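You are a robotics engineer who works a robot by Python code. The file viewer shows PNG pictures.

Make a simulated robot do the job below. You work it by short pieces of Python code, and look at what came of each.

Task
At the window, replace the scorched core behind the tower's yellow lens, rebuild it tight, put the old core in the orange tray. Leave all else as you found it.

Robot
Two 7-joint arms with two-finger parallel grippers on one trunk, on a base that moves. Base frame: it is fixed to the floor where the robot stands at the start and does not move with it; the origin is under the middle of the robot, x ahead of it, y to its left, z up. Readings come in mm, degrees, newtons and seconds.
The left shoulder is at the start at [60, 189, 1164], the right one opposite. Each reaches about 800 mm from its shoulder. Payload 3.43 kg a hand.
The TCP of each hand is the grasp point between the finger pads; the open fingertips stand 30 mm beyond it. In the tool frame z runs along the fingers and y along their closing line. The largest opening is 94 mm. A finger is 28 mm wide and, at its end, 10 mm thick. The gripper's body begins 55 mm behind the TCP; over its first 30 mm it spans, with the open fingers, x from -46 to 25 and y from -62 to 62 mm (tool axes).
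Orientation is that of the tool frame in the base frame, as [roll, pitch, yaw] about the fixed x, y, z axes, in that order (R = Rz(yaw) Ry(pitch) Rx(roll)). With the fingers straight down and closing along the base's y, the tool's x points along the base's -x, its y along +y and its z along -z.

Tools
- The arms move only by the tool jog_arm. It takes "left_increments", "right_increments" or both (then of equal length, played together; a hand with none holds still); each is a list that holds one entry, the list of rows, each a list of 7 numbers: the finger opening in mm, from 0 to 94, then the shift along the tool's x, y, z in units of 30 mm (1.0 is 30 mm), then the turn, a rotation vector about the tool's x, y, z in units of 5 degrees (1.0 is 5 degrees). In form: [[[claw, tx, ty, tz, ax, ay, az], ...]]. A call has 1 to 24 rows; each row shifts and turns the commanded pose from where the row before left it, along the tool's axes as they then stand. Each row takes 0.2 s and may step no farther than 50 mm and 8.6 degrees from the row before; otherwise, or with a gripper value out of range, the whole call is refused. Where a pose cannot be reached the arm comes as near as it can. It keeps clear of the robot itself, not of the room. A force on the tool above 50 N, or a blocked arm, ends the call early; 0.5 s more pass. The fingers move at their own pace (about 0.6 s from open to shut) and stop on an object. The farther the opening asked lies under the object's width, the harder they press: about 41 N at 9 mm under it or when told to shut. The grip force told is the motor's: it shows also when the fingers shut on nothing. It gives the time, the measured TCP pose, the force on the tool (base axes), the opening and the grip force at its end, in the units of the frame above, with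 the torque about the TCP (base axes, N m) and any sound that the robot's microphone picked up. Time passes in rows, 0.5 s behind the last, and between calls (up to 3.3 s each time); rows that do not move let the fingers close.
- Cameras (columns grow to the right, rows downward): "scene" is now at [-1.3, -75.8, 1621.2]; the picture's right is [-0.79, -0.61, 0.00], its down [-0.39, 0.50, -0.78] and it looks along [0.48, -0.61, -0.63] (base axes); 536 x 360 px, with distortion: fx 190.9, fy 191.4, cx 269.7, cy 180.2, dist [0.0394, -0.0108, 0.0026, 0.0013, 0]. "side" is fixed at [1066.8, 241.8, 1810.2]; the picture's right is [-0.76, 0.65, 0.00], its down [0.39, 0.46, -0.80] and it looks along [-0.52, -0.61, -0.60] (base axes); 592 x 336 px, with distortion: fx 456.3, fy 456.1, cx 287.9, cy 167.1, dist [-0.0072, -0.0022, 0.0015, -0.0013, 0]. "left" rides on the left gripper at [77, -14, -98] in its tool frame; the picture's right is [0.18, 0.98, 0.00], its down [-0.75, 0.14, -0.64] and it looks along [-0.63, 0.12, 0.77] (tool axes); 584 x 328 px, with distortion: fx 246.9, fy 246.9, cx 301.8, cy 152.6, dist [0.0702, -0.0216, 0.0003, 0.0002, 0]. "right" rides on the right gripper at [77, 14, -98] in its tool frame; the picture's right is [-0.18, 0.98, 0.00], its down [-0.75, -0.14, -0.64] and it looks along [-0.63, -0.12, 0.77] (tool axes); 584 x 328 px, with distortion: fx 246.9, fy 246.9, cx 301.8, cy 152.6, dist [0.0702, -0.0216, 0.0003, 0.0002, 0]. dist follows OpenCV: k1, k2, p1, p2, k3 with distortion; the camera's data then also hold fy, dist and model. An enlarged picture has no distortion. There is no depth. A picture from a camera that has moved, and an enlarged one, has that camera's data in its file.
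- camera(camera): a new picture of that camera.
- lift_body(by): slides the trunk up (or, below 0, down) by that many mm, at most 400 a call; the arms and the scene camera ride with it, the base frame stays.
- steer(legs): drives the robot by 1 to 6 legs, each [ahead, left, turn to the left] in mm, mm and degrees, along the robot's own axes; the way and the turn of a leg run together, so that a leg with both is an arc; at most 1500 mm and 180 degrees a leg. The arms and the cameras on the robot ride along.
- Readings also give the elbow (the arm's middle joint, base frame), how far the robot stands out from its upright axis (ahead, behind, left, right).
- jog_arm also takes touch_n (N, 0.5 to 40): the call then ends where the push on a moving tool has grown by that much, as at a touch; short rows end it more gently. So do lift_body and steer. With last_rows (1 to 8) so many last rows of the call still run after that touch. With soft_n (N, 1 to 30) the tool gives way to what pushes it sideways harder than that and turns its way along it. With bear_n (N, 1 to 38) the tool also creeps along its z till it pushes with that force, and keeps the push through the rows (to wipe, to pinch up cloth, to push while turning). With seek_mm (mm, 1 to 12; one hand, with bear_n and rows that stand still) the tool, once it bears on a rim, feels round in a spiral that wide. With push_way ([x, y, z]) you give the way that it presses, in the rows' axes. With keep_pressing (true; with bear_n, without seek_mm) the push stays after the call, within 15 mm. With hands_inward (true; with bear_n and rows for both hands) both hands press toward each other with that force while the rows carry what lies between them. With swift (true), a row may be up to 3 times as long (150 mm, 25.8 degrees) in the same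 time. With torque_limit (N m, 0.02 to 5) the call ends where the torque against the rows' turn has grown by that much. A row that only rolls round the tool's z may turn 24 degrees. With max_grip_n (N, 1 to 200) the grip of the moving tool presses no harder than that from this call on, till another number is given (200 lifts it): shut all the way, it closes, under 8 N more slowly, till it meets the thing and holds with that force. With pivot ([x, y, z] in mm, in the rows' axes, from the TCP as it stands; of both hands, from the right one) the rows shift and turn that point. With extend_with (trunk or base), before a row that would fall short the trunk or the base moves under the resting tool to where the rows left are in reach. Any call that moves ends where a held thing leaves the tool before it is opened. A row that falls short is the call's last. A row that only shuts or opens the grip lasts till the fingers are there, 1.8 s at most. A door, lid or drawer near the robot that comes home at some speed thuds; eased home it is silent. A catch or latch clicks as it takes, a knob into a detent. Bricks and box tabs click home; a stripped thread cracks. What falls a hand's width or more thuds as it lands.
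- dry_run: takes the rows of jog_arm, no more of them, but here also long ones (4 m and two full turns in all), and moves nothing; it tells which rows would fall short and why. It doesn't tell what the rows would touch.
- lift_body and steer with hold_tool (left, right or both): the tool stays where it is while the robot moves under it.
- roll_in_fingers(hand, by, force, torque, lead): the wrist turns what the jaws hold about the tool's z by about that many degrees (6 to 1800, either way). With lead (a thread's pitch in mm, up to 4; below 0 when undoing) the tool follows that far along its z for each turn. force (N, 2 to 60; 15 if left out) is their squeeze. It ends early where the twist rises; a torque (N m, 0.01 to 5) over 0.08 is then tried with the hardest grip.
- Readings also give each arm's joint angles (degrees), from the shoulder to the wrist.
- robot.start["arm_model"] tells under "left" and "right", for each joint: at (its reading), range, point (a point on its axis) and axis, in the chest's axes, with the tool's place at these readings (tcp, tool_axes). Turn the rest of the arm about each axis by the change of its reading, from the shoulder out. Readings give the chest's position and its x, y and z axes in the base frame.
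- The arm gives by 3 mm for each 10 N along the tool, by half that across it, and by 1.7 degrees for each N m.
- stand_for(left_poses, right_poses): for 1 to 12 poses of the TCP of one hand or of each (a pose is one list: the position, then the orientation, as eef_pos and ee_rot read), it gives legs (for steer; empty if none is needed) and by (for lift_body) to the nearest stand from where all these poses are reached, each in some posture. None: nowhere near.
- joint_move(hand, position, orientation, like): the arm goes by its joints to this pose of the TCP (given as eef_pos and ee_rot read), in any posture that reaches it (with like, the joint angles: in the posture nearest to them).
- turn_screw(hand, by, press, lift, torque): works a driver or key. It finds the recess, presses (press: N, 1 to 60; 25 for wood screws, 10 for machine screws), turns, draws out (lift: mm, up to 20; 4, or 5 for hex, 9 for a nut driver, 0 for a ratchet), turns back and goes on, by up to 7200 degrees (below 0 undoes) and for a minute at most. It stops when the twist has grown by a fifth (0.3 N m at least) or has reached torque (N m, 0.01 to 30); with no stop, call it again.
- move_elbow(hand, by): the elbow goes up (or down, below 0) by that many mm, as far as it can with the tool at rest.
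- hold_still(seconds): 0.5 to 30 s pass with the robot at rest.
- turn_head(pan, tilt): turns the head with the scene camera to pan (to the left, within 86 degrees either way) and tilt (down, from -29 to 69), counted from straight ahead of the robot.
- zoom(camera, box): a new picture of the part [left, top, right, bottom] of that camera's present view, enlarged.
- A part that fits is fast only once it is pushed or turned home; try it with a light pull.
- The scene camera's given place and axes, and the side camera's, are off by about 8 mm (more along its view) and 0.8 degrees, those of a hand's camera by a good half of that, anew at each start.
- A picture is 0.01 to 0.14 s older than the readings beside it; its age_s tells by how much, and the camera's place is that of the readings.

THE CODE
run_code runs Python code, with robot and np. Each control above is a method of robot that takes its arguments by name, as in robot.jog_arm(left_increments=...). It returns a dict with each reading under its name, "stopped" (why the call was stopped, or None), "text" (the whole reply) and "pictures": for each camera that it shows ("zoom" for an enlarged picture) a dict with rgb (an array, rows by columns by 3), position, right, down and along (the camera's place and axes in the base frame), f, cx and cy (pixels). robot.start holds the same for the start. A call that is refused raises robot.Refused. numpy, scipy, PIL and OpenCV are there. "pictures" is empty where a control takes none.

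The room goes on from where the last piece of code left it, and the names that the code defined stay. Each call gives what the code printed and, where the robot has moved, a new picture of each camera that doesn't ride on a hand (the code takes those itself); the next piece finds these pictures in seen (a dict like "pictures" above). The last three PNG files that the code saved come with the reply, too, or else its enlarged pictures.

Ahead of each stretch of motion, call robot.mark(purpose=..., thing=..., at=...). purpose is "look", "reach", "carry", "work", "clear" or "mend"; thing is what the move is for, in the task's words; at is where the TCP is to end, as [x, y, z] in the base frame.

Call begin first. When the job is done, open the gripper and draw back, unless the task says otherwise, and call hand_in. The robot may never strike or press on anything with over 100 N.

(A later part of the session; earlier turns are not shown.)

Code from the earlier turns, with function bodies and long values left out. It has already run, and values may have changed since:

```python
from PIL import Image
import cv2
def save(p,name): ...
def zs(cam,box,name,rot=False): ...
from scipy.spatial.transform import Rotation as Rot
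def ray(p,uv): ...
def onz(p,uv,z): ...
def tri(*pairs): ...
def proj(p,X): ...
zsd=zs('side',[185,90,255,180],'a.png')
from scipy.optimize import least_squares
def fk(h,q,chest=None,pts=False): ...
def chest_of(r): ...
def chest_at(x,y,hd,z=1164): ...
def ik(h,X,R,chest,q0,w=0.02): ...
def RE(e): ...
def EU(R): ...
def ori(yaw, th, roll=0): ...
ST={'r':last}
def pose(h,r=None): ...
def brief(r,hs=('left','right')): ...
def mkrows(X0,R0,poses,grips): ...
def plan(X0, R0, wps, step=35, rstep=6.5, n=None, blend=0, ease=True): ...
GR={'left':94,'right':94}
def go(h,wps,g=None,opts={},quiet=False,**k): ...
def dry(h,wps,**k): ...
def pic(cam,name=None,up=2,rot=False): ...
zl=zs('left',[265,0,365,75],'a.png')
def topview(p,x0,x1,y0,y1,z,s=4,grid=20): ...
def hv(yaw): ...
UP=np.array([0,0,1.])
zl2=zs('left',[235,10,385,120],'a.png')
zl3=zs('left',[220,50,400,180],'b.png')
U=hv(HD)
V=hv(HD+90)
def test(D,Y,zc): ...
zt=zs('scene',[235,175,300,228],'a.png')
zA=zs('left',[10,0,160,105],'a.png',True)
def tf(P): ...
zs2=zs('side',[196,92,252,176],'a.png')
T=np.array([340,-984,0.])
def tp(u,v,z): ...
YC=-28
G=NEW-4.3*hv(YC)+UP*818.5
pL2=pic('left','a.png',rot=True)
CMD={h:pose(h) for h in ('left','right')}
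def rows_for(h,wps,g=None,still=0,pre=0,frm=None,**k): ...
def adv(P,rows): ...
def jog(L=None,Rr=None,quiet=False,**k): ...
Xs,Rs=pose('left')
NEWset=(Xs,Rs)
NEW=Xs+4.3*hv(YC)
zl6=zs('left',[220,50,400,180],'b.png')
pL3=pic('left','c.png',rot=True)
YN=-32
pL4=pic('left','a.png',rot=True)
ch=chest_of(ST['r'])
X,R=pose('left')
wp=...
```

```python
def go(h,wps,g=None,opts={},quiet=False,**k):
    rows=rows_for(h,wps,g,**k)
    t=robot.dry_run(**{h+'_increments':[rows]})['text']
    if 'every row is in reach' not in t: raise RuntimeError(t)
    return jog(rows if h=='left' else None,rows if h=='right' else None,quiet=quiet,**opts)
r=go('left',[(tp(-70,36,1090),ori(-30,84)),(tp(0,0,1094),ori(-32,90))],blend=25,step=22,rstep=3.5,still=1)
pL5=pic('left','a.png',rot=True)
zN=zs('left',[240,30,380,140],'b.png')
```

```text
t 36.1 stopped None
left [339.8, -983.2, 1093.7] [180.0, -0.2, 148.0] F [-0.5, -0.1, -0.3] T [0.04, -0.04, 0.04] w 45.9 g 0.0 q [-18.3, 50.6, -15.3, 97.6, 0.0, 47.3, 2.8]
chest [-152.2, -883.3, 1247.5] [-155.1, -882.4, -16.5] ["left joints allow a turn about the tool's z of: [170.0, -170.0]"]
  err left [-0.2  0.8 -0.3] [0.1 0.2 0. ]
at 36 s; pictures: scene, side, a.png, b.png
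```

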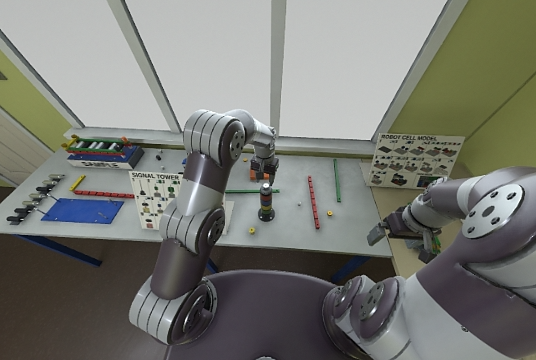

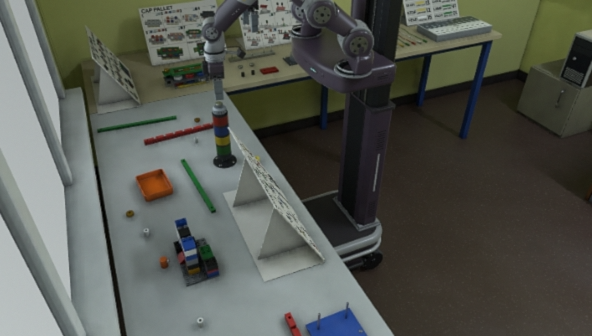

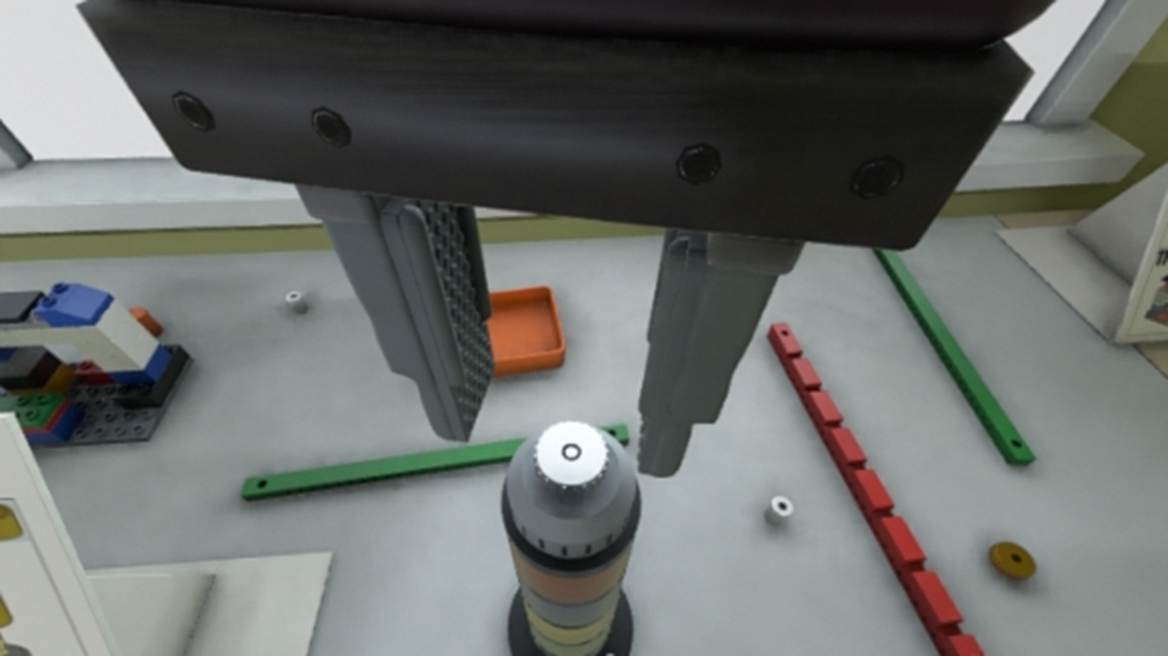

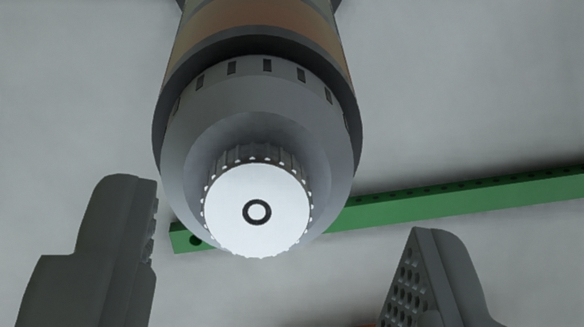

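```python
def unrot(Uv): return np.array([583-((Uv[0]+.5)/2-.5),327-((Uv[1]+.5)/2-.5)])
def refine(p,uv,dark=True,rad=2.5):
    g=cv2.cvtColor(p['rgb'],cv2.COLOR_RGB2GRAY).astype(np.float32)
    uv=np.array(uv,float)
    for _ in range(4):
        n=int(rad*2*4)+1; off=np.linspace(-rad,rad,n); gx,gy=np.meshgrid(off,off)
        pa=cv2.remap(g,(gx+uv[0]).astype(np.float32),(gy+uv[1]).astype(np.float32),cv2.INTER_CUBIC)
        if dark: pa=-pa
        m=gx**2+gy**2<=rad**2
        w=np.clip(pa-(0.5*pa[m].max()+0.5*np.median(pa[m])),0,None)*m
        uv=uv+np.array([(w*gx).sum(),(w*gy).sum()])/w.sum()
    return uv
raw={'pL2':(pL2,dict(spacer=(947,322,None),RF=(757,392,0),gl=(278,264,None),sign=(350,310,None))),
'pL3':(pL3,dict(spacer=(914,377,1),RF=(730,459,0),LF=(622,451,0),LB=(609,402,0),gl=(278,313,1),sign=(347,363,None),new=(541,527,1))),
'pL4':(pL4,dict(spacer=(826,471,1),RF=(661,594,0),LF=(583,593,0),gl=(315,424,1),sign=(378,486,None),brass=(1066,531,1),g2=(1047,442,1),rfar=(811,345,1))),
'pL5':(pL5,dict(spacer=(782,506,1),gl=(262,484,1),sign=(333,552,None),brass=(1013,559,1),g2=(1016,443,1),rfar=(784,332,1)))}
OBS=[];tiles=[]
for n,(p,d) in raw.items():
    for k,(a,b,t) in d.items():
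        uv=unrot((a,b))
        if t is not None: uv=refine(p,uv,bool(t),2.2 if t else 5)
        OBS.append((p,k,uv))
        M=np.array([[1/6,0,uv[0]-60/6],[0,1/6,uv[1]-60/6]]); tl=cv2.warpAffine(p['rgb'],M,(121,121),flags=cv2.INTER_CUBIC|cv2.WARP_INVERSE_MAP)
        cv2.drawMarker(tl,(60,60),(255,0,255),0,9); cv2.putText(tl,n+k,(2,12),0,0.4,(255,255,0),1); tiles.append(tl)
while len(tiles)%9: tiles.append(np.zeros_like(tiles[0]))
Image.fromarray(np.vstack([np.hstack(tiles[i:i+9]) for i in range(0,len(tiles),9)])).save('a.png')
OBS+=[(zA,'nut',np.array([199,263.])),(zN,'nut',np.array([256.7,211.7])),(zl6,'new',np.array([278.5,214])),
      (zl,'c0',np.array([291,227.])),(zl2,'c0',np.array([275.3,167.5])),(zl3,'c0',np.array([274,214.]))]
for k in sorted(set(o[1] for o in OBS)):
    print(k,tri(*[(p,uv) for p,kk,uv in OBS if kk==k]))
```

```text
LB (array([ 419.9, -996.6,  765.9]), [0.0])
LF (array([ 325.5, -956.2,  790.6]), [0.8, 0.8])
RF (array([  310. , -1007.1,   790. ]), [0.1, 0.6, 0.5])
brass (array([  261.9, -1313. ,   799.3]), [0.5, 0.5])
c0 (array([654.8, 281.6, 811.6]), [0.4, 1.2, 1.3])
g2 (array([  330.5, -1401.1,   797.7]), [0.8, 0.8])
gl (array([ 534.5, -786.4,  791.4]), [2.1, 2.5, 1.5, 0.4])
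new (array([ 257.2, -894.2,  813.3]), [0.8, 0.8])
nut (array([ 341.2, -988.3, 1038.6]), [2.5, 2.5])
rfar (array([  503.9, -1294.8,   805.1]), [1.1, 1.1])
sign (array([ 456.8, -833.9,  784.5]), [0.9, 0.8, 1.1, 0.3])
spacer (array([  352.9, -1176.2,   805.2]), [0.6, 0.5, 0.9, 0.8])
at 36 s; pictures: a.png
```

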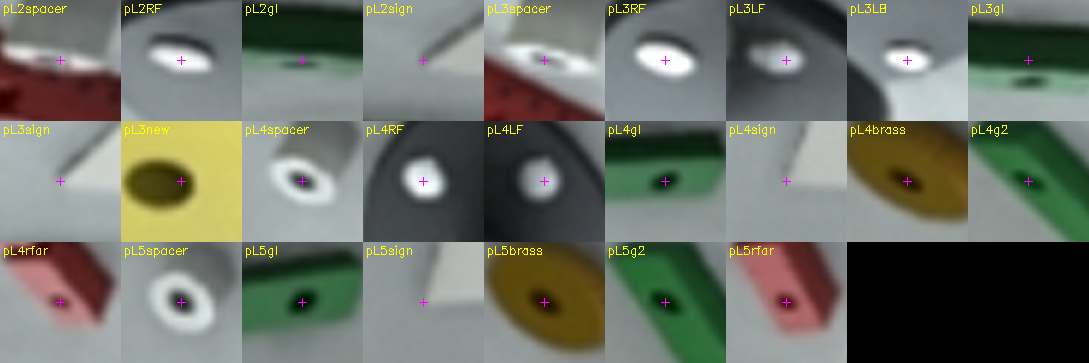

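```python
fix={(id(pL3),'gl'):(0.1,3.6),(id(pL2),'gl'):(0,0.7),(id(pL3),'new'):(-3.6,0.6),(id(pL3),'LF'):(-1.5,-0.3),(id(pL4),'LF'):(-0.6,-0.3),(id(pL3),'spacer'):(0.6,0)}
OBS=[(p,k,uv+np.array(fix.get((id(p),k),(0,0)))) for p,k,uv in OBS if k!='LB']
def cam_corr(p,c):
    Rg=np.c_[p['right'],p['down'],p['along']]; q=dict(p)
    Rt=Rg@Rot.from_rotvec(np.radians(c[3:6])).as_matrix()
    q['position']=np.array(p['position'])+Rg@c[:3]; q['right'],q['down'],q['along']=Rt.T
    return q
def bundle(OBS,extra=None,sig=(3,0.5)):
    keys=sorted(set(o[1] for o in OBS)); X0=np.array([tri(*[(p,uv) for p,kk,uv in OBS if kk==k])[0] for k in keys])
    def f(x):
        c=x[:6];P=dict(zip(keys,x[6:].reshape(-1,3)));res=[c[:3]/sig[0],c[3:]/sig[1]]
        for p,k,uv in OBS:
            res.append((proj(cam_corr(p,c),P[k])[0]-uv)/p['f']*247/0.5)
        if extra: res.append(extra(c,P))
        return np.concatenate(res)
    s=least_squares(f,np.r_[np.zeros(6),X0.ravel()],loss='soft_l1',f_scale=1.5)
    cov=np.linalg.inv(s.jac.T@s.jac); sd=np.sqrt(np.diag(cov))
    with np.printoptions(precision=2):
        print('corr',s.x[:6],'sd',sd[:6],'rms',np.sqrt(np.mean(s.fun[6:]**2)))
        for i,k in enumerate(keys): print(' ',k,s.x[6+3*i:9+3*i],sd[6+3*i:9+3*i])
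    return s.x[:6],dict(zip(keys,s.x[6:].reshape(-1,3))),s
def ex(c,P):
    Xs,Rs=NEWset
    return np.array([((P['new']-Xs)@Rs[:,1])/0.4,(P['new'][2]-P['c0'][2])/0.5,(P['RF'][2]-P['LF'][2])/0.3])
cL,PL,s=bundle(OBS,ex)
print(s.fun[6:].round(1))
```

```text
corr [-3.04 -0.31  4.77 -0.11  0.87 -0.16] sd [0.67 2.39 1.31 0.22 0.22 0.21] rms 0.7912515044292507
  LF [ 328.41 -957.29  789.74] [1.12 0.88 1.93]
  RF [  313.59 -1006.67   789.68] [1.05 0.97 1.92]
  brass [  269.94 -1307.79   798.73] [1.79 2.87 2.76]
  c0 [656.59 282.14 812.11] [0.67 0.62 2.21]
  g2 [  338.42 -1392.75   797.51] [2.25 4.21 3.42]
  gl [ 533.39 -785.28  794.14] [1.55 1.9  1.6 ]
  new [ 261.3  -897.95  811.66] [1.05 0.65 2.21]
  nut [ 345.41 -988.64 1036.44] [1.45 0.93 1.8 ]
  rfar [  508.59 -1287.62   804.75] [3.51 4.18 4.1 ]
  sign [ 458.56 -832.85  783.81] [1.43 1.41 1.65]
  spacer [  358.63 -1173.21   803.95] [1.25 1.25 1.78]
[-0.7  0.4  0.7  0.9 -1.3  0.1 -0.2  0.9  0.4 -0.3 -0.7 -0.4  0.1 -0.5  0.7  0.  -0.  -0.9  0.9 -0.5  1.1 -0.5 -0.1 -0.2 -0.1  0.4  0.6 -0.3  0.7
 -0.3  0.6 -0.   0.9  0.   0.6  0.1 -0.5  0.5 -0.1  0.2 -0.3  0.3 -0.6 -0.1 -0.9 -0.1 -0.6 -0.1  0.1  0.2 -0.2 -0.2 -0.7  1.  -0.1 -0.1 -3.7  1.6
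  1.6 -1.8 -0.1 -0.9 -0.2]
at 36 s; pictures: none, as the robot has not moved
```

```python
T=np.array([345.5,-988.8,0.])
def on_cyl(p,uv,rad,c=None):
    c=T if c is None else c
    o,d=ray(p,uv); a=d[:2]@d[:2]; b=2*(o[:2]-c[:2])@d[:2]; cc=(o[:2]-c[:2])@(o[:2]-c[:2])-rad**2
    t=(-b-np.sqrt(b*b-4*a*cc))/(2*a); return o+t*d
def off_axis(p,uv,c=None):
    c=T if c is None else c
    o,d=ray(p,uv); n=np.cross(d,UP); n/=np.linalg.norm(n); return (o-c)@n
def unwrap(p,rad,z0,z1,c=None,s=5,half=80):
    c=T if c is None else c
    a0=np.arctan2(*(np.array(p['position'])-c)[[1,0]]); an=a0+np.radians(np.linspace(-half,half,240)); zz=np.arange(z1,z0,-1/s)
    A,Z=np.meshgrid(an,zz); P=np.c_[c[0]+rad*np.cos(A.ravel()),c[1]+rad*np.sin(A.ravel()),Z.ravel()]
    uv=proj(p,P).astype(np.float32).reshape(A.shape+(2,)); im=cv2.remap(p['rgb'],uv[...,0],uv[...,1],cv2.INTER_CUBIC)
    im=np.clip((im/255.)**0.7*255,0,255).astype(np.uint8).copy()
    for z in range(int(np.ceil(z0/10)*10),int(z1),10):
        r_=int((z1-z)*s); cv2.line(im,(0,r_),(40,r_),(255,255,255),1); cv2.line(im,(115,r_),(125,r_),(255,255,255),1); cv2.putText(im,str(z),(2,r_-2),0,0.4,(255,255,255),1)
    return im
cN=cam_corr(zN,cL); cA=cam_corr(zA,cL)
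print('nut radius',off_axis(cN,(203,207)),off_axis(cN,(311,216)))
print('disc radius',off_axis(cN,(152,140)),off_axis(cN,(363,135)))
print('lens radius',off_axis(cN,(173,45)),off_axis(cN,(344,50)))
print('rod hole r',off_axis(cN,(242,211)),off_axis(cN,(271,212)))
a=np.hstack([unwrap(cam_corr(pL4,cL),26,800,1040,s=4),unwrap(cam_corr(pL5,cL),26,800,1040,s=4),unwrap(cA,26,800,1040,s=4),unwrap(cam_corr(pL3,cL),26,800,1040,s=4),unwrap(zs2,26,800,1040,c=tri((zsd,(291,48)),(zt,(259,65)))[0],s=4)])
Image.fromarray(a).save('a.png')
Image.fromarray(np.hstack([unwrap(cA,11,1010,1045,s=12),unwrap(cN,11,1010,1045,s=12)])).save('b.png')
```

```text
nut radius 11.970595077036947 -12.250286322394981
disc radius 26.25577763571509 -27.40711419026362
lens radius 27.425392295482837 -28.568323259344403
rod hole r 3.1598694992373813 -3.411049870735406
at 36 s; pictures: a.png, b.png
```

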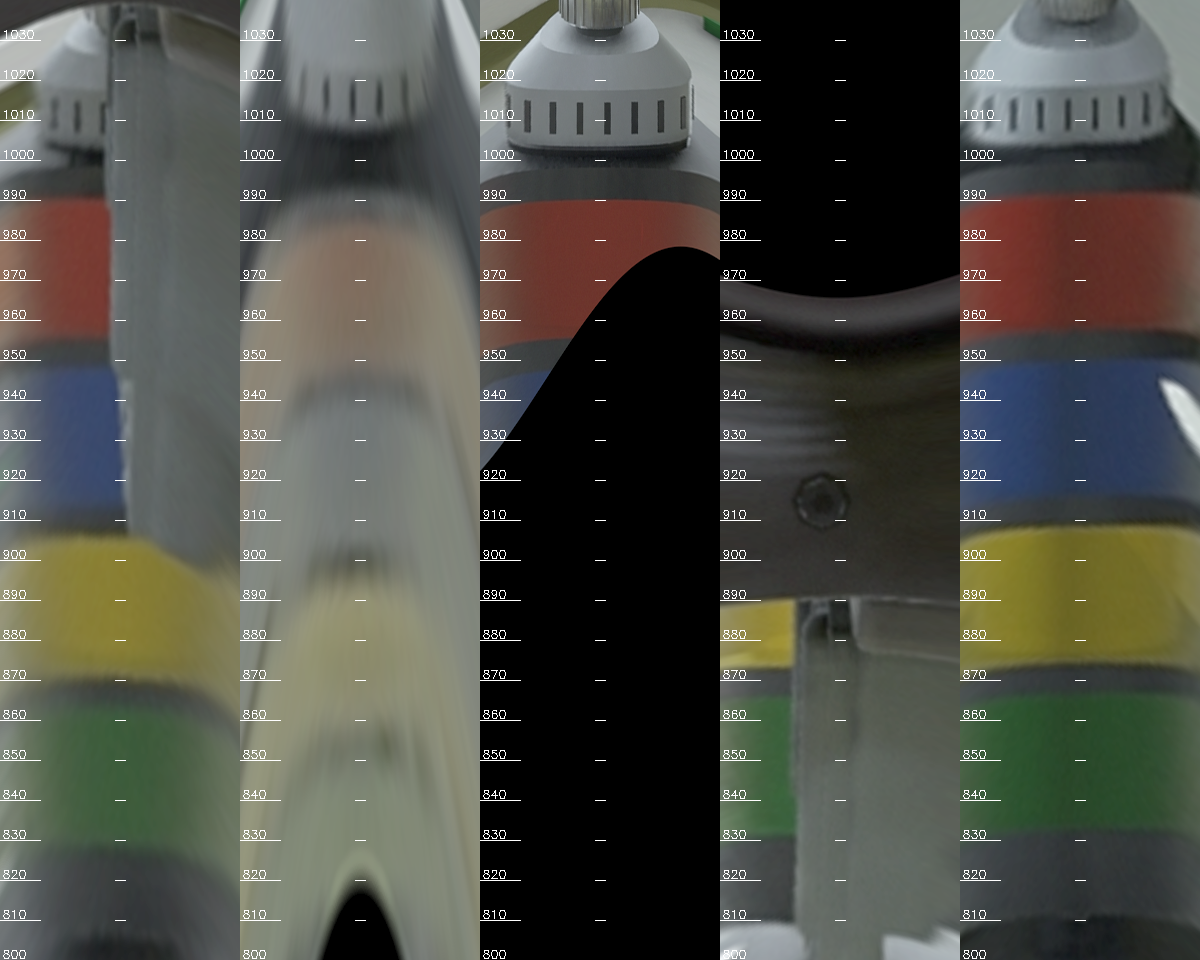

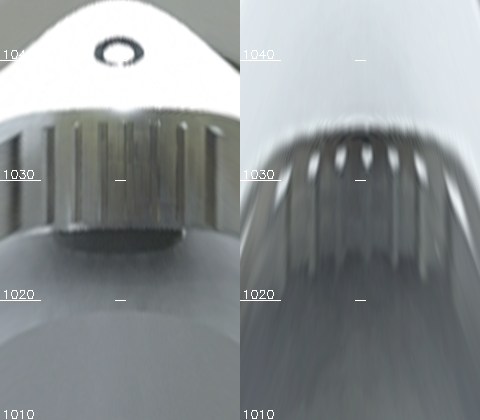

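```python
R=ori(-32,90)
robot.mark(purpose='reach',thing="tower's nut",at=[345.5,-988.8,1056.5])
r=go('left',[(tp(0,0,1074),R),(tp(0,0,1056.5),R)],g=36,step=12,blend=6,still=1,opts=dict(touch_n=6))
zN2=zs('left',[230,70,390,190],'a.png')
zS=zs('side',[190,75,250,125],'b.png')
```

```text
t 38.6 stopped None
left [344.6, -987.6, 1055.2] [179.9, -0.1, 148.0] F [-0.1, 1.0, -0.8] T [-0.03, 0.0, -0.03] w 35.7 g 0.1 q [-18.5, 54.7, -13.4, 95.6, -0.1, 43.1, 3.0]
chest [-152.1, -883.3, 1247.5] [-155.1, -882.4, -16.5] ["left joints allow a turn about the tool's z of: [170.0, -170.0]"]
  err left [-0.9  1.2 -1.3] [ 0.1  0.  -0. ]
at 39 s; pictures: scene, side, a.png, b.png
```

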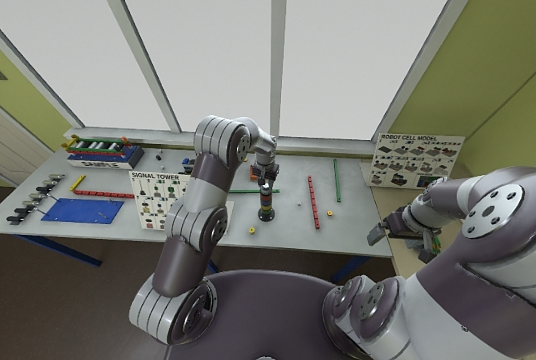

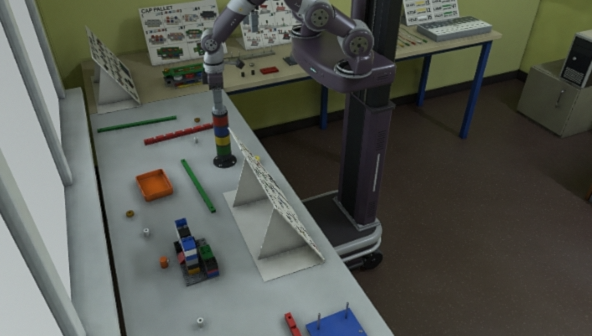

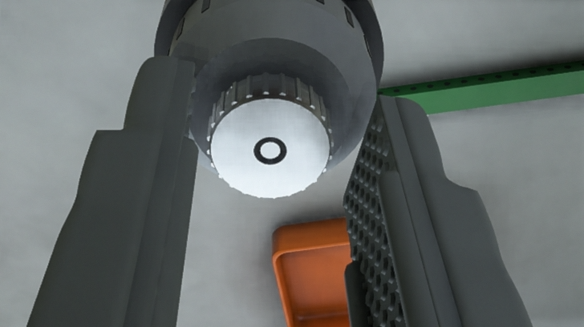

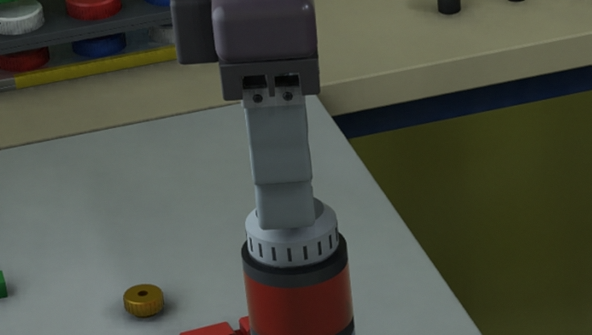

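```python
OBS.append((zN2,'nut',np.array([270,150.3])))
cL,PL,s=bundle(OBS,ex)
X,R=pose('left'); print('nut in tool',R.T@(PL['nut']-X))
Image.fromarray(zS['rgb'][60:335,200:400]).resize((800,1100),Image.LANCZOS).save('a.png')
print('tool side view: tip centre',proj(zS,[X+R@np.array(a) for a in [(0,28,30),(0,28,-40),(0,0,-40),(0,0,30)]]))
print('tower axis',proj(zS,[tp(0,0,z) for z in (1010,995,975)]))
```

```text
corr [-2.99 -1.41  4.74 -0.24  0.88 -0.24] sd [0.66 2.48 1.31 0.22 0.21 0.2 ] rms 0.8281837508023202
  LF [ 328.54 -957.41  789.05] [1.11 0.88 1.98]
  RF [  313.8  -1006.91   789.  ] [1.03 0.97 1.98]
  brass [  270.29 -1307.7    798.9 ] [1.73 2.87 2.76]
  c0 [656.61 282.09 811.29] [0.65 0.62 2.28]
  g2 [  338.79 -1392.44   798.  ] [2.19 4.19 3.41]
  gl [ 533.28 -785.05  793.59] [1.55 1.85 1.63]
  new [ 261.2  -897.93  810.81] [1.05 0.65 2.29]
  nut [ 345.45 -988.74 1036.05] [1.56 0.95 1.81]
  rfar [  508.66 -1287.18   805.39] [3.5  4.15 4.08]
  sign [ 458.53 -832.71  783.19] [1.44 1.39 1.69]
  spacer [  358.82 -1173.31   803.8 ] [1.22 1.25 1.81]
nut in tool [-1.4 -0.5 19.1]
tool side view: tip centre [[283.9 231. ]
 [270.9 109. ]
 [269.8  83.7]
 [282.7 204.7]]
tower axis [[282.5 229.8]
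 [285.1 254.6]
 [288.6 287.2]]
at 39 s; pictures: a.png
```

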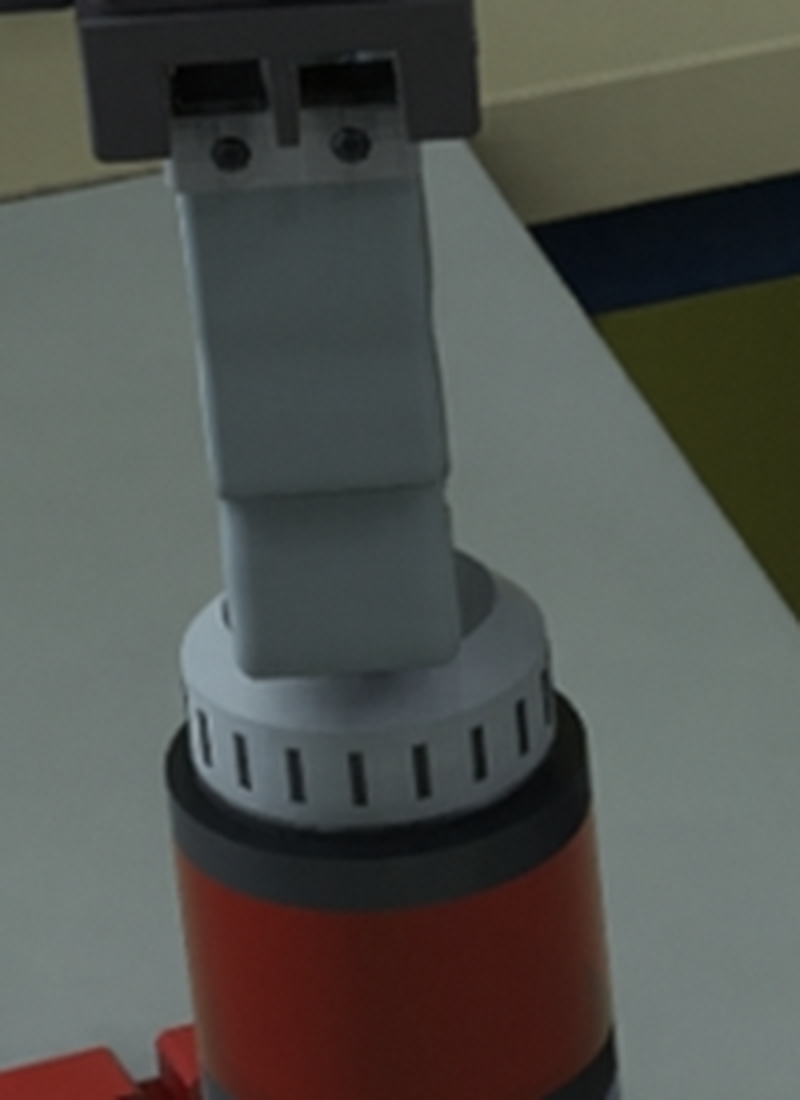

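```python
Xn,Rn=pose('left')
def ex2(c,P):
    return np.r_[ex(c,P),((P['nut']-Xn)@Rn[:,0]-2.0)/0.6]
cL,PL,s=bundle(OBS,ex2)
print('nut in tool',Rn.T@(PL['nut']-Xn))
cz=cam_corr(zN2,cL); im=cv2.resize(zN2['rgb'],None,fx=2,fy=2,interpolation=cv2.INTER_CUBIC)
w=ST['r']['left_gripper_width']/2
for sg in (-1,1):
    pts=[Xn+Rn@np.array(a) for a in [(14,sg*w,0),(14,sg*w,30),(-14,sg*w,30),(-14,sg*w,0),(-14,sg*w,30),(14,sg*w,30),(14,sg*(w+10),30)]]
    cv2.polylines(im,[np.round(proj(cz,pts)*2+.5).astype(np.int32)],False,(255,0,0),1)
def ring(c,rad,n=48): a=np.linspace(0,2*np.pi,n); return np.c_[c[0]+rad*np.cos(a),c[1]+rad*np.sin(a),np.full(n,c[2])]
cv2.polylines(im,[np.round(proj(cz,ring(PL['nut'],11.5))*2+.5).astype(np.int32)],False,(255,0,0),1)
Image.fromarray(im).save('a.png')
```

```text
corr [-2.32 -5.39  4.05 -0.53  0.79 -0.33] sd [0.57 1.67 1.24 0.18 0.21 0.2 ] rms 0.8173427901537298
  LF [ 327.72 -957.33  786.27] [1.02 0.89 1.56]
  RF [  313.02 -1007.05   786.23] [0.94 0.99 1.56]
  brass [  268.85 -1307.4    798.14] [1.61 2.88 2.77]
  c0 [656.35 281.91 807.7 ] [0.66 0.63 1.53]
  g2 [  337.39 -1392.36   797.69] [2.12 4.21 3.43]
  gl [ 532.28 -784.6   791.38] [1.48 1.85 1.23]
  new [ 260.46 -897.56  807.37] [0.94 0.61 1.63]
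  nut [ 342.78 -987.26 1034.54] [0.61 0.53 1.82]
  rfar [  507.25 -1286.94   805.46] [3.46 4.17 4.08]
  sign [ 457.51 -832.29  780.82] [1.36 1.37 1.27]
  spacer [  357.67 -1173.5    802.08] [1.1  1.29 1.73]
nut in tool [ 1.7 -0.7 20.7]
at 39 s; pictures: a.png
```

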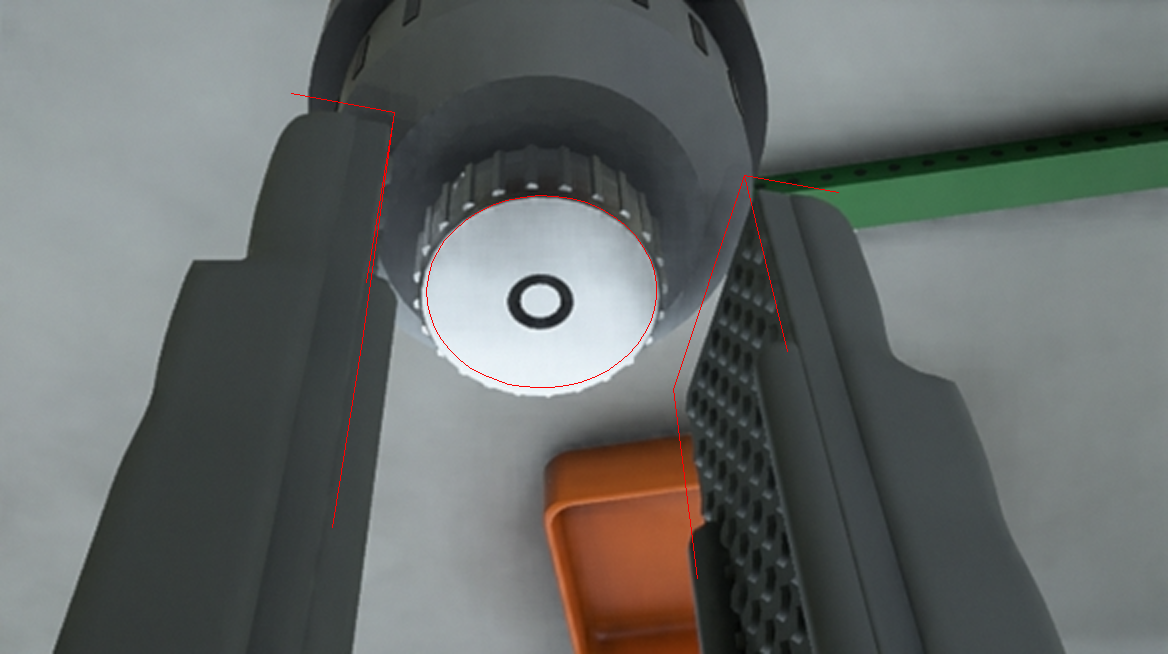

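```python
T=np.array([342.8,-987.3,0.])
X,R=pose('left'); d=tp(0,0,1055.5)-X
robot.mark(purpose='work',thing="tower's nut",at=[342.8,-987.3,1055.5])
rows=rows_for('left',[(CMD['left'][0]+d,CMD['left'][1])],g=30,n=1)+[[0,0,0,0,0,0,0]]*3
r=jog(rows,max_grip_n=45)
r=jog([[0,0,0,0,0,0,-0.5]]*2+[[0,0,0,0,0,0,0]]*2)
print(r['text'])
```

```text
t 39.7 stopped None
left [343.8, -989.3, 1055.3] [179.9, -0.1, 148.0] F [2.2, -2.6, -0.2] T [-0.03, -0.02, -0.05] w 23.4 g 40.4 q [-18.6, 54.5, -13.3, 96.1, -0.1, 42.7, 3.1]
chest [-150.4, -883.6, 1246.6] [-155.0, -882.4, -16.5] ["left joints allow a turn about the tool's z of: [170.0, -170.0]"]
  err left [ 0.1 -0.8 -1.5] [ 0.1  0.  -0. ]
t 40.6 stopped None
left [343.9, -989.2, 1055.3] [179.9, -0.1, 152.7] F [2.7, -3.0, 0.0] T [-0.05, -0.03, -0.06] w 23.4 g 41.4 q [-18.6, 54.3, -13.1, 96.0, -0.1, 42.7, 7.9]
chest [-150.3, -883.6, 1246.6] [-155.1, -882.4, -16.5] ["left joints allow a turn about the tool's z of: [180.0, -160.0]"]
  err left [ 0.2 -0.7 -1.5] [ 0.1  0.  -0.3]
t: 40.6
left_eef_pos: [343.9, -989.2, 1055.3]
left_ee_rot: [179.9, -0.1, 152.7]
left_contact_force: [2.7, -3.0, 0.0]
left_mean force: [2.14, -3.35, -0.23]
left_wrist_torque: [-0.05, -0.03, -0.06]
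left_gripper_width: 23.4
left_finger_force: 41.4
left_joint angles: [-18.6, 54.3, -13.1, 96.0, -0.1, 42.7, 7.9]
left_elbow: [168.6, -867.5, 1437.6]
right_eef_pos: [-10.4, -1272.4, 1170.8]
right_ee_rot: [179.8, -0.1, 163.5]
right_contact_force: [-0.3, -0.3, 0.9]
right_mean force: [-0.39, -0.02, -0.43]
right_wrist_torque: [0.0, 0.0, 0.01]
right_gripper_width: 93.9
right_finger_force: 0.0
right_joint angles: [37.8, -13.2, 23.0, 127.6, 0.0, 42.7, -37.9]
right_elbow: [-132.7, -1104.5, 1554.8]
left joints allow a turn about the tool's z of: [180.0, -160.0]
trunk travel left (down, up): [-819.0, 171.0]
robot x, y, heading: [-155.1, -882.4, -16.5]
stands out: [558.0, 230.0, 271.0, 395.0]
chest position: [-150.3, -883.6, 1246.6]
chest axes: [[0.9589, -0.2837, -0.0019], [0.2837, 0.9589, 0.0012], [0.0015, -0.0016, 1.0]]
head pan, tilt: [2.9, 51.9]
at 41 s; pictures: scene, side
```

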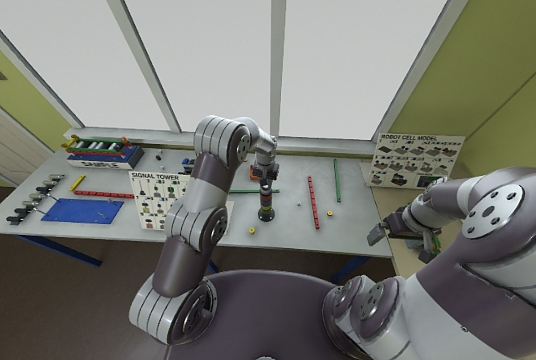

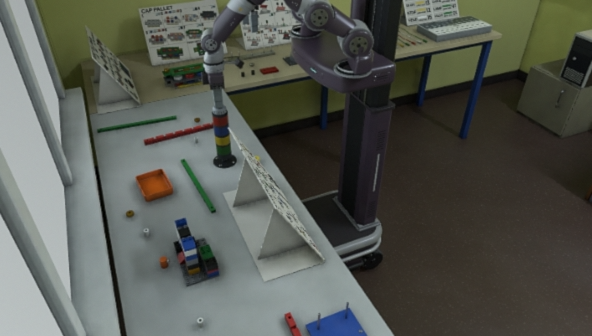

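```python
zN3=zs('left',[230,70,390,190],'b.png')
r=robot.roll_in_fingers(hand='left',by=-720,force=15,torque=0.4,lead=-1.0); ST['r']=r; brief(r,['left'])
CMD['left']=pose('left'); GR['left']=r['left_gripper_width']
zN4=zs('left',[230,70,390,190],'a.png')
zS2=zs('side',[190,75,250,125],'c.png')
```

```text
t 96.5 stopped None
left [342.1, -987.6, 1057.9] [179.3, 0.2, 153.9] F [0.3, -0.1, 0.0] T [0.0, 0.02, 0.03] w 37.1 g 0.1 q [-19.0, 40.7, 13.9, 80.6, -1.0, 44.7, 10.0]
chest [-151.2, -882.9, 1247.2] [-155.1, -882.4, -16.5] ['fingers rolled: -720.0', 'strokes: 6']
at 97 s; pictures: scene, side, b.png, a.png, c.png
```

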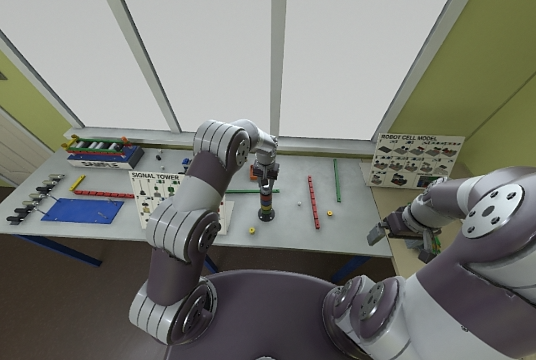

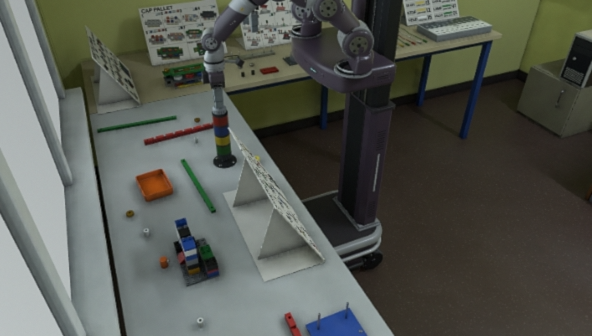

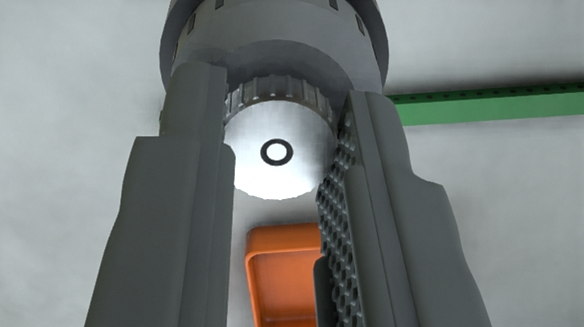

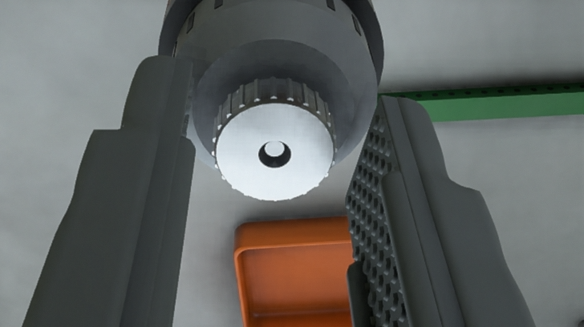

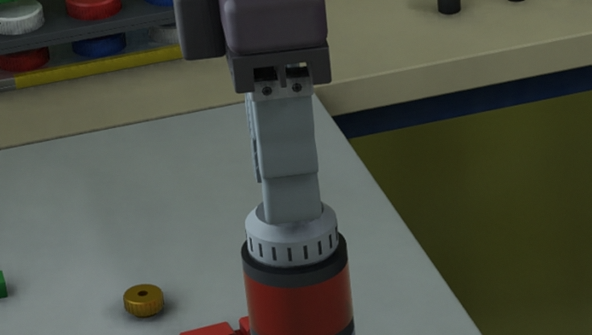

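```python
import datetime; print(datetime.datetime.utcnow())
r=robot.roll_in_fingers(hand='left',by=-1800,force=15,torque=0.4,lead=-1.0); ST['r']=r; brief(r,['left'])
CMD['left']=pose('left'); GR['left']=r['left_gripper_width']
zN5=zs('left',[230,70,390,190],'a.png')
zS3=zs('side',[190,75,250,125],'c.png'); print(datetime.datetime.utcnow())
```

```text
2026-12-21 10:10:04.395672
t 167.3 stopped it has come off its thread and is still held
left [341.4, -988.5, 1066.8] [-179.7, 0.7, -65.4] F [0.0, -1.0, -0.3] T [0.01, 0.0, 0.03] w 23.9 g 12.0 q [-18.9, 35.8, 22.5, 74.4, -0.8, 47.5, 150.5]
chest [-151.1, -883.0, 1247.2] [-155.1, -882.4, -16.5] ['fingers rolled: -1040.0', 'strokes: 7', 'stopped: it has come off its thread and is still held']
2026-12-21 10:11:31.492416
at 167 s; pictures: scene, side, a.png, c.png
```

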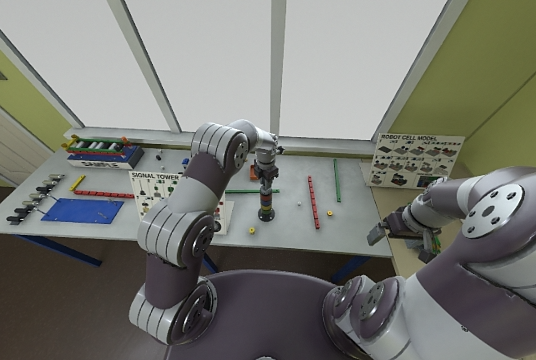

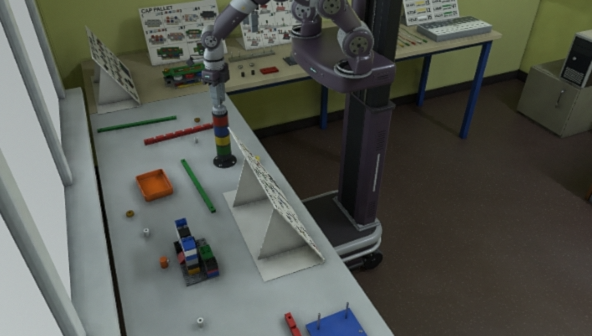

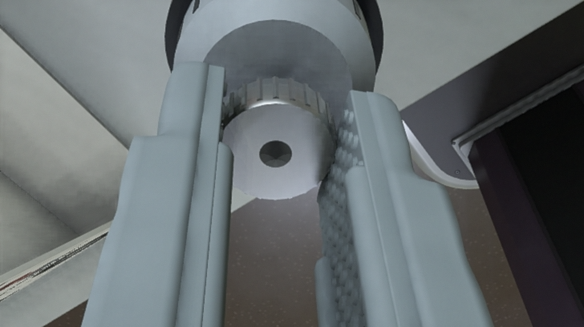

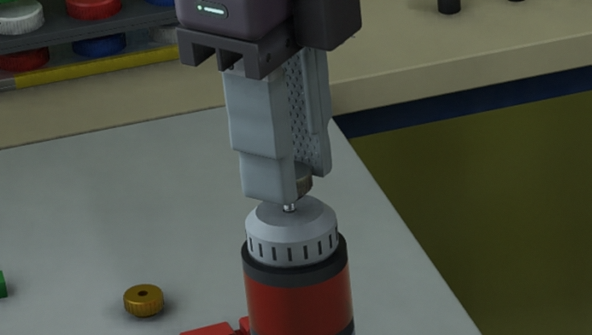

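```python
X,R=pose('left'); NUToff=(X,R)
NUT=tp(-105,-75,0)
robot.mark(purpose='carry',thing="tower's nut",at=[float(NUT[0]),float(NUT[1]),816.0])
wp=[(X+UP*22,ori(113,90)),(NUT+UP*1075,ori(65,90)),(NUT+UP*960,ori(20,90)),(NUT+UP*828,ori(15,90))]
rows=rows_for('left',wp,g=0,blend=14,step=30,rstep=7.6); print(len(rows), robot.dry_run(left_increments=[rows])['text'])
P=CMD['left']
for a in rows:
    P=adv(P,[a]); print(tf(P[0]),EU(P[1]))
```

```text
19 every row is in reach
[  -1.3   -1.8 1079.6] [-179.9    0.3  -66.4]
[ -10.3   -8.1 1087.6] [180.    0.  -71.3]
[ -26.7  -19.7 1085.4] [180.    0.  -78.9]
[ -43.2  -31.3 1083.2] [180.    0.  -86.5]
[ -59.6  -42.9 1081. ] [-180.     0.   -94.1]
[ -76.   -54.6 1078.8] [ 180.     0.  -101.6]
[ -92.5  -66.2 1076.7] [-180.     0.  -109.2]
[-104.4  -74.6 1069.7] [ 180.     0.  -116.8]
[-105.  -75. 1051.] [ 180.     0.  -124.4]
[-105.   -75.  1031.6] [-180.    0. -132.]
[-105.   -75.  1012.2] [-180.     0.  -139.6]
[-105.   -75.   992.8] [-180.     0.  -147.2]
[-105.   -75.   973.4] [-180.     0.  -154.7]
[-105.   -75.   950.6] [-180.     0.  -160.3]
[-105.   -75.   920.8] [ 180.     0.  -161.5]
[-105.   -75.   890.9] [ 180.     0.  -162.6]
[-105.   -75.   860.9] [ 180.     0.  -163.8]
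[-105.   -75.   838.5] [ 180.     0.  -164.6]
[-105.  -75.  828.] [-180.    0. -165.]
at 167 s; pictures: scene, side
```

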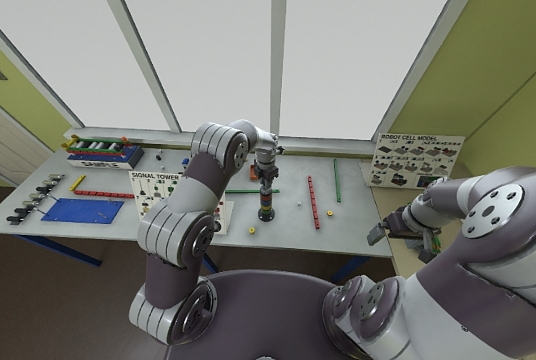

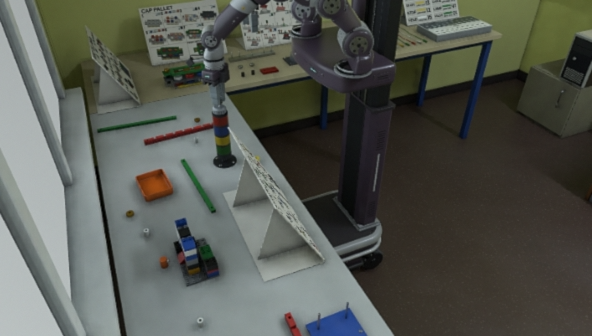

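```python
r=jog(rows,max_grip_n=18)
zN6=zs('left',[230,70,390,190],'a.png')
r=go('left',[(NUT+UP*812,ori(15,90))],step=3,ease=False,opts=dict(touch_n=2.5))
zN7=zs('left',[230,70,390,190],'b.png')
```

```text
t 171.5 stopped None
left [221.6, -1028.0, 827.4] [179.9, -0.1, -164.4] F [-0.7, -0.8, -0.8] T [0.02, -0.01, 0.0] w 24.1 g 15.8 q [-33.2, 59.7, 35.0, 67.8, 0.2, 17.6, 64.8]
chest [-151.3, -883.3, 1247.2] [-155.1, -882.4, -16.5] ["left joints allow a turn about the tool's z of: [230.0, -100.0]"]
  err left [ 1.1  0.3 -0.6] [0.1 0.1 0.6]
t 173.1 stopped stopped in row 6 (left hand): the force on the tool changed by as much as was asked; the commanded pose now lies on the row's line, as far along as the tool got
left [221.6, -1028.7, 816.9] [179.9, -0.1, -164.4] F [0.6, -0.7, -0.1] T [0.02, -0.01, 0.03] w 24.1 g 15.8 q [-33.1, 61.7, 34.7, 66.3, 0.3, 17.3, 64.8]
chest [-151.4, -883.3, 1247.2] [-155.1, -882.4, -16.5] ["left joints allow a turn about the tool's z of: [230.0, -100.0]", "stopped in row 6 (left hand): the force on the tool changed by as much as was asked; the commanded pose now lies on the row's line, as far along as the tool got"]
  err left [0. 0. 0.] [0. 0. 0.]
at 173 s; pictures: scene, side, a.png, b.png
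```

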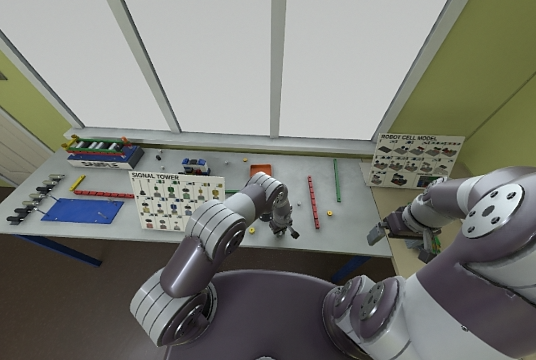

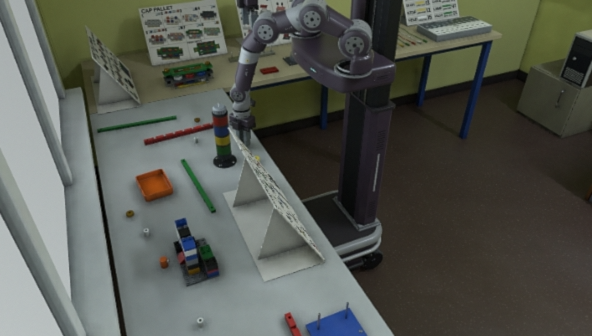

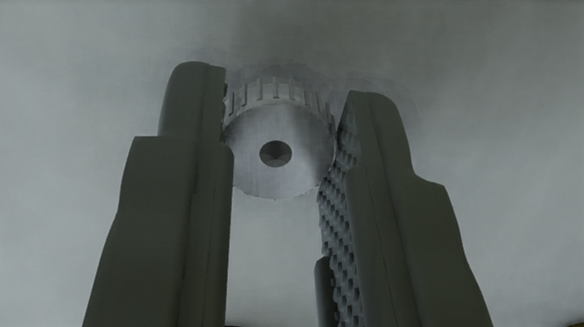

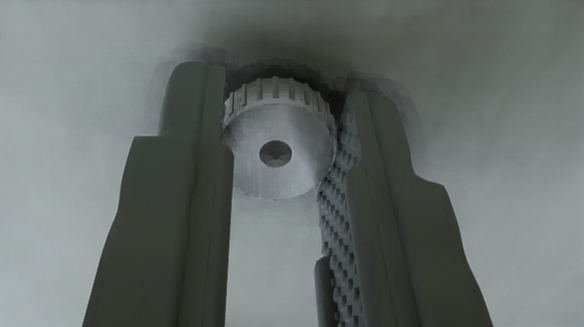

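```python
NUTset=pose('left')
CMD['right']=pose('right')
X,R=CMD['left']
YR=18; THR=15
RR=ori(YR,THR)
GRP=tp(0,0,899.5)-8*hv(YR)
wl=[(X+UP*70,ori(12,88)),(tp(-125,20,940),ori(-15,66)),(tp(-135,100,965),ori(-30,45))]
wr=[(tp(-170,-290,1060),ori(-10,55)),(GRP-105*hv(YR)+UP*22,RR)]
n=20
rl=rows_for('left',wl,g=[40]*6+[50,60,70],pre=2,n=14,blend=25,still=n-16)
rr=rows_for('right',wr,g=90,n=n,blend=60)
print(robot.dry_run(left_increments=[rl],right_increments=[rr])['text'])
A,B=CMD['left'],CMD['right']
for a,b in zip(rl,rr):
    A=adv(A,[a]);B=adv(B,[b]); print(tf(A[0]),tf(B[0]),round(np.linalg.norm(A[0]-B[0])),np.round(np.linalg.norm(a[4:])*5,1),np.round(np.linalg.norm(b[4:])*5,1))
print(ik('right',GRP,RR,chest_of(ST['r']),[-28,70,48,57,0,-70,0]))
```

```text
left hand would fall short: row 13, 14, 15 (row 13: joint 3, 7 at its end (1 is at the shoulder); short by 7.0 mm and 2.0 degrees; another posture of the arm reaches the last pose; with extend_with the robot looks for a place from which the rows are in reach)
right hand would fall short: row 11, 14, 15, 16, 17, 18, 19, 20 (row 11: joint 2, 7 at its end (1 is at the shoulder); short by 14.0 mm and 2.0 degrees; the last pose is in reach with the trunk moved by 50.0 mm; with extend_with the robot looks for a place from which the rows are in reach)
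[-103.8  -75.   816.9] [-250.6 -369.9 1165. ] 479 0.0 2.1
[-103.8  -75.   816.9] [-241.  -360.3 1152.5] 461 0.0 4.0
[-103.8  -75.   831.3] [-229.7 -349.1 1137.7] 430 0.9 4.7
[-103.8  -75.   858.4] [-218.3 -337.9 1122.9] 390 1.6 4.7
[-104.8  -70.6  884.1] [-207.  -326.6 1108.2] 355 2.3 4.7
[-107.8  -57.1  896.9] [-195.7 -315.3 1093.4] 336 5.9 4.7
[-111.4  -40.9  906. ] [-185.  -302.5 1078.9] 322 5.9 4.7
[-115.   -24.6  915.1] [-175.1 -287.9 1064.9] 309 5.9 4.7
[-118.7   -8.4  924.1] [-166.1 -271.4 1051.2] 296 5.9 4.4
[-122.3    7.8  933.2] [-157.9 -253.2 1037.9] 283 5.9 4.5
[-125.4   24.8  941.1] [-150.4 -233.1 1025. ] 272 5.8 4.5
[-127.9   43.   947.2] [-143.3 -212.3 1012.2] 264 5.9 4.5
[-130.2   61.4  952.9] [-136.1 -191.5  999.4] 257 5.9 4.5
[-132.5   79.8  958.7] [-129.  -170.7  986.7] 252 5.9 4.5
[-134.2   93.6  963. ] [-121.8 -150.   973.9] 244 4.4 4.5
[-135.  100.  965.] [-114.7 -129.2  961.1] 230 2.1 4.5
[-135.  100.  965.] [-107.6 -108.4  948.3] 211 0.0 4.5
[-135.  100.  965.] [-100.4  -87.7  935.6] 193 0.0 4.5
[-135.  100.  965.] [-95.1 -72.1 926. ] 181 0.0 3.4
[-135.  100.  965.] [-92.6 -64.8 921.5] 176 0.0 1.6
(array([-22.1,  61.5,  53.9,  65.9, -12.3, -76.3,  -0.3]), np.float64(0.0025521740239555653), np.float64(0.00032713925670986756))
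at 173 s; pictures: scene, side
```

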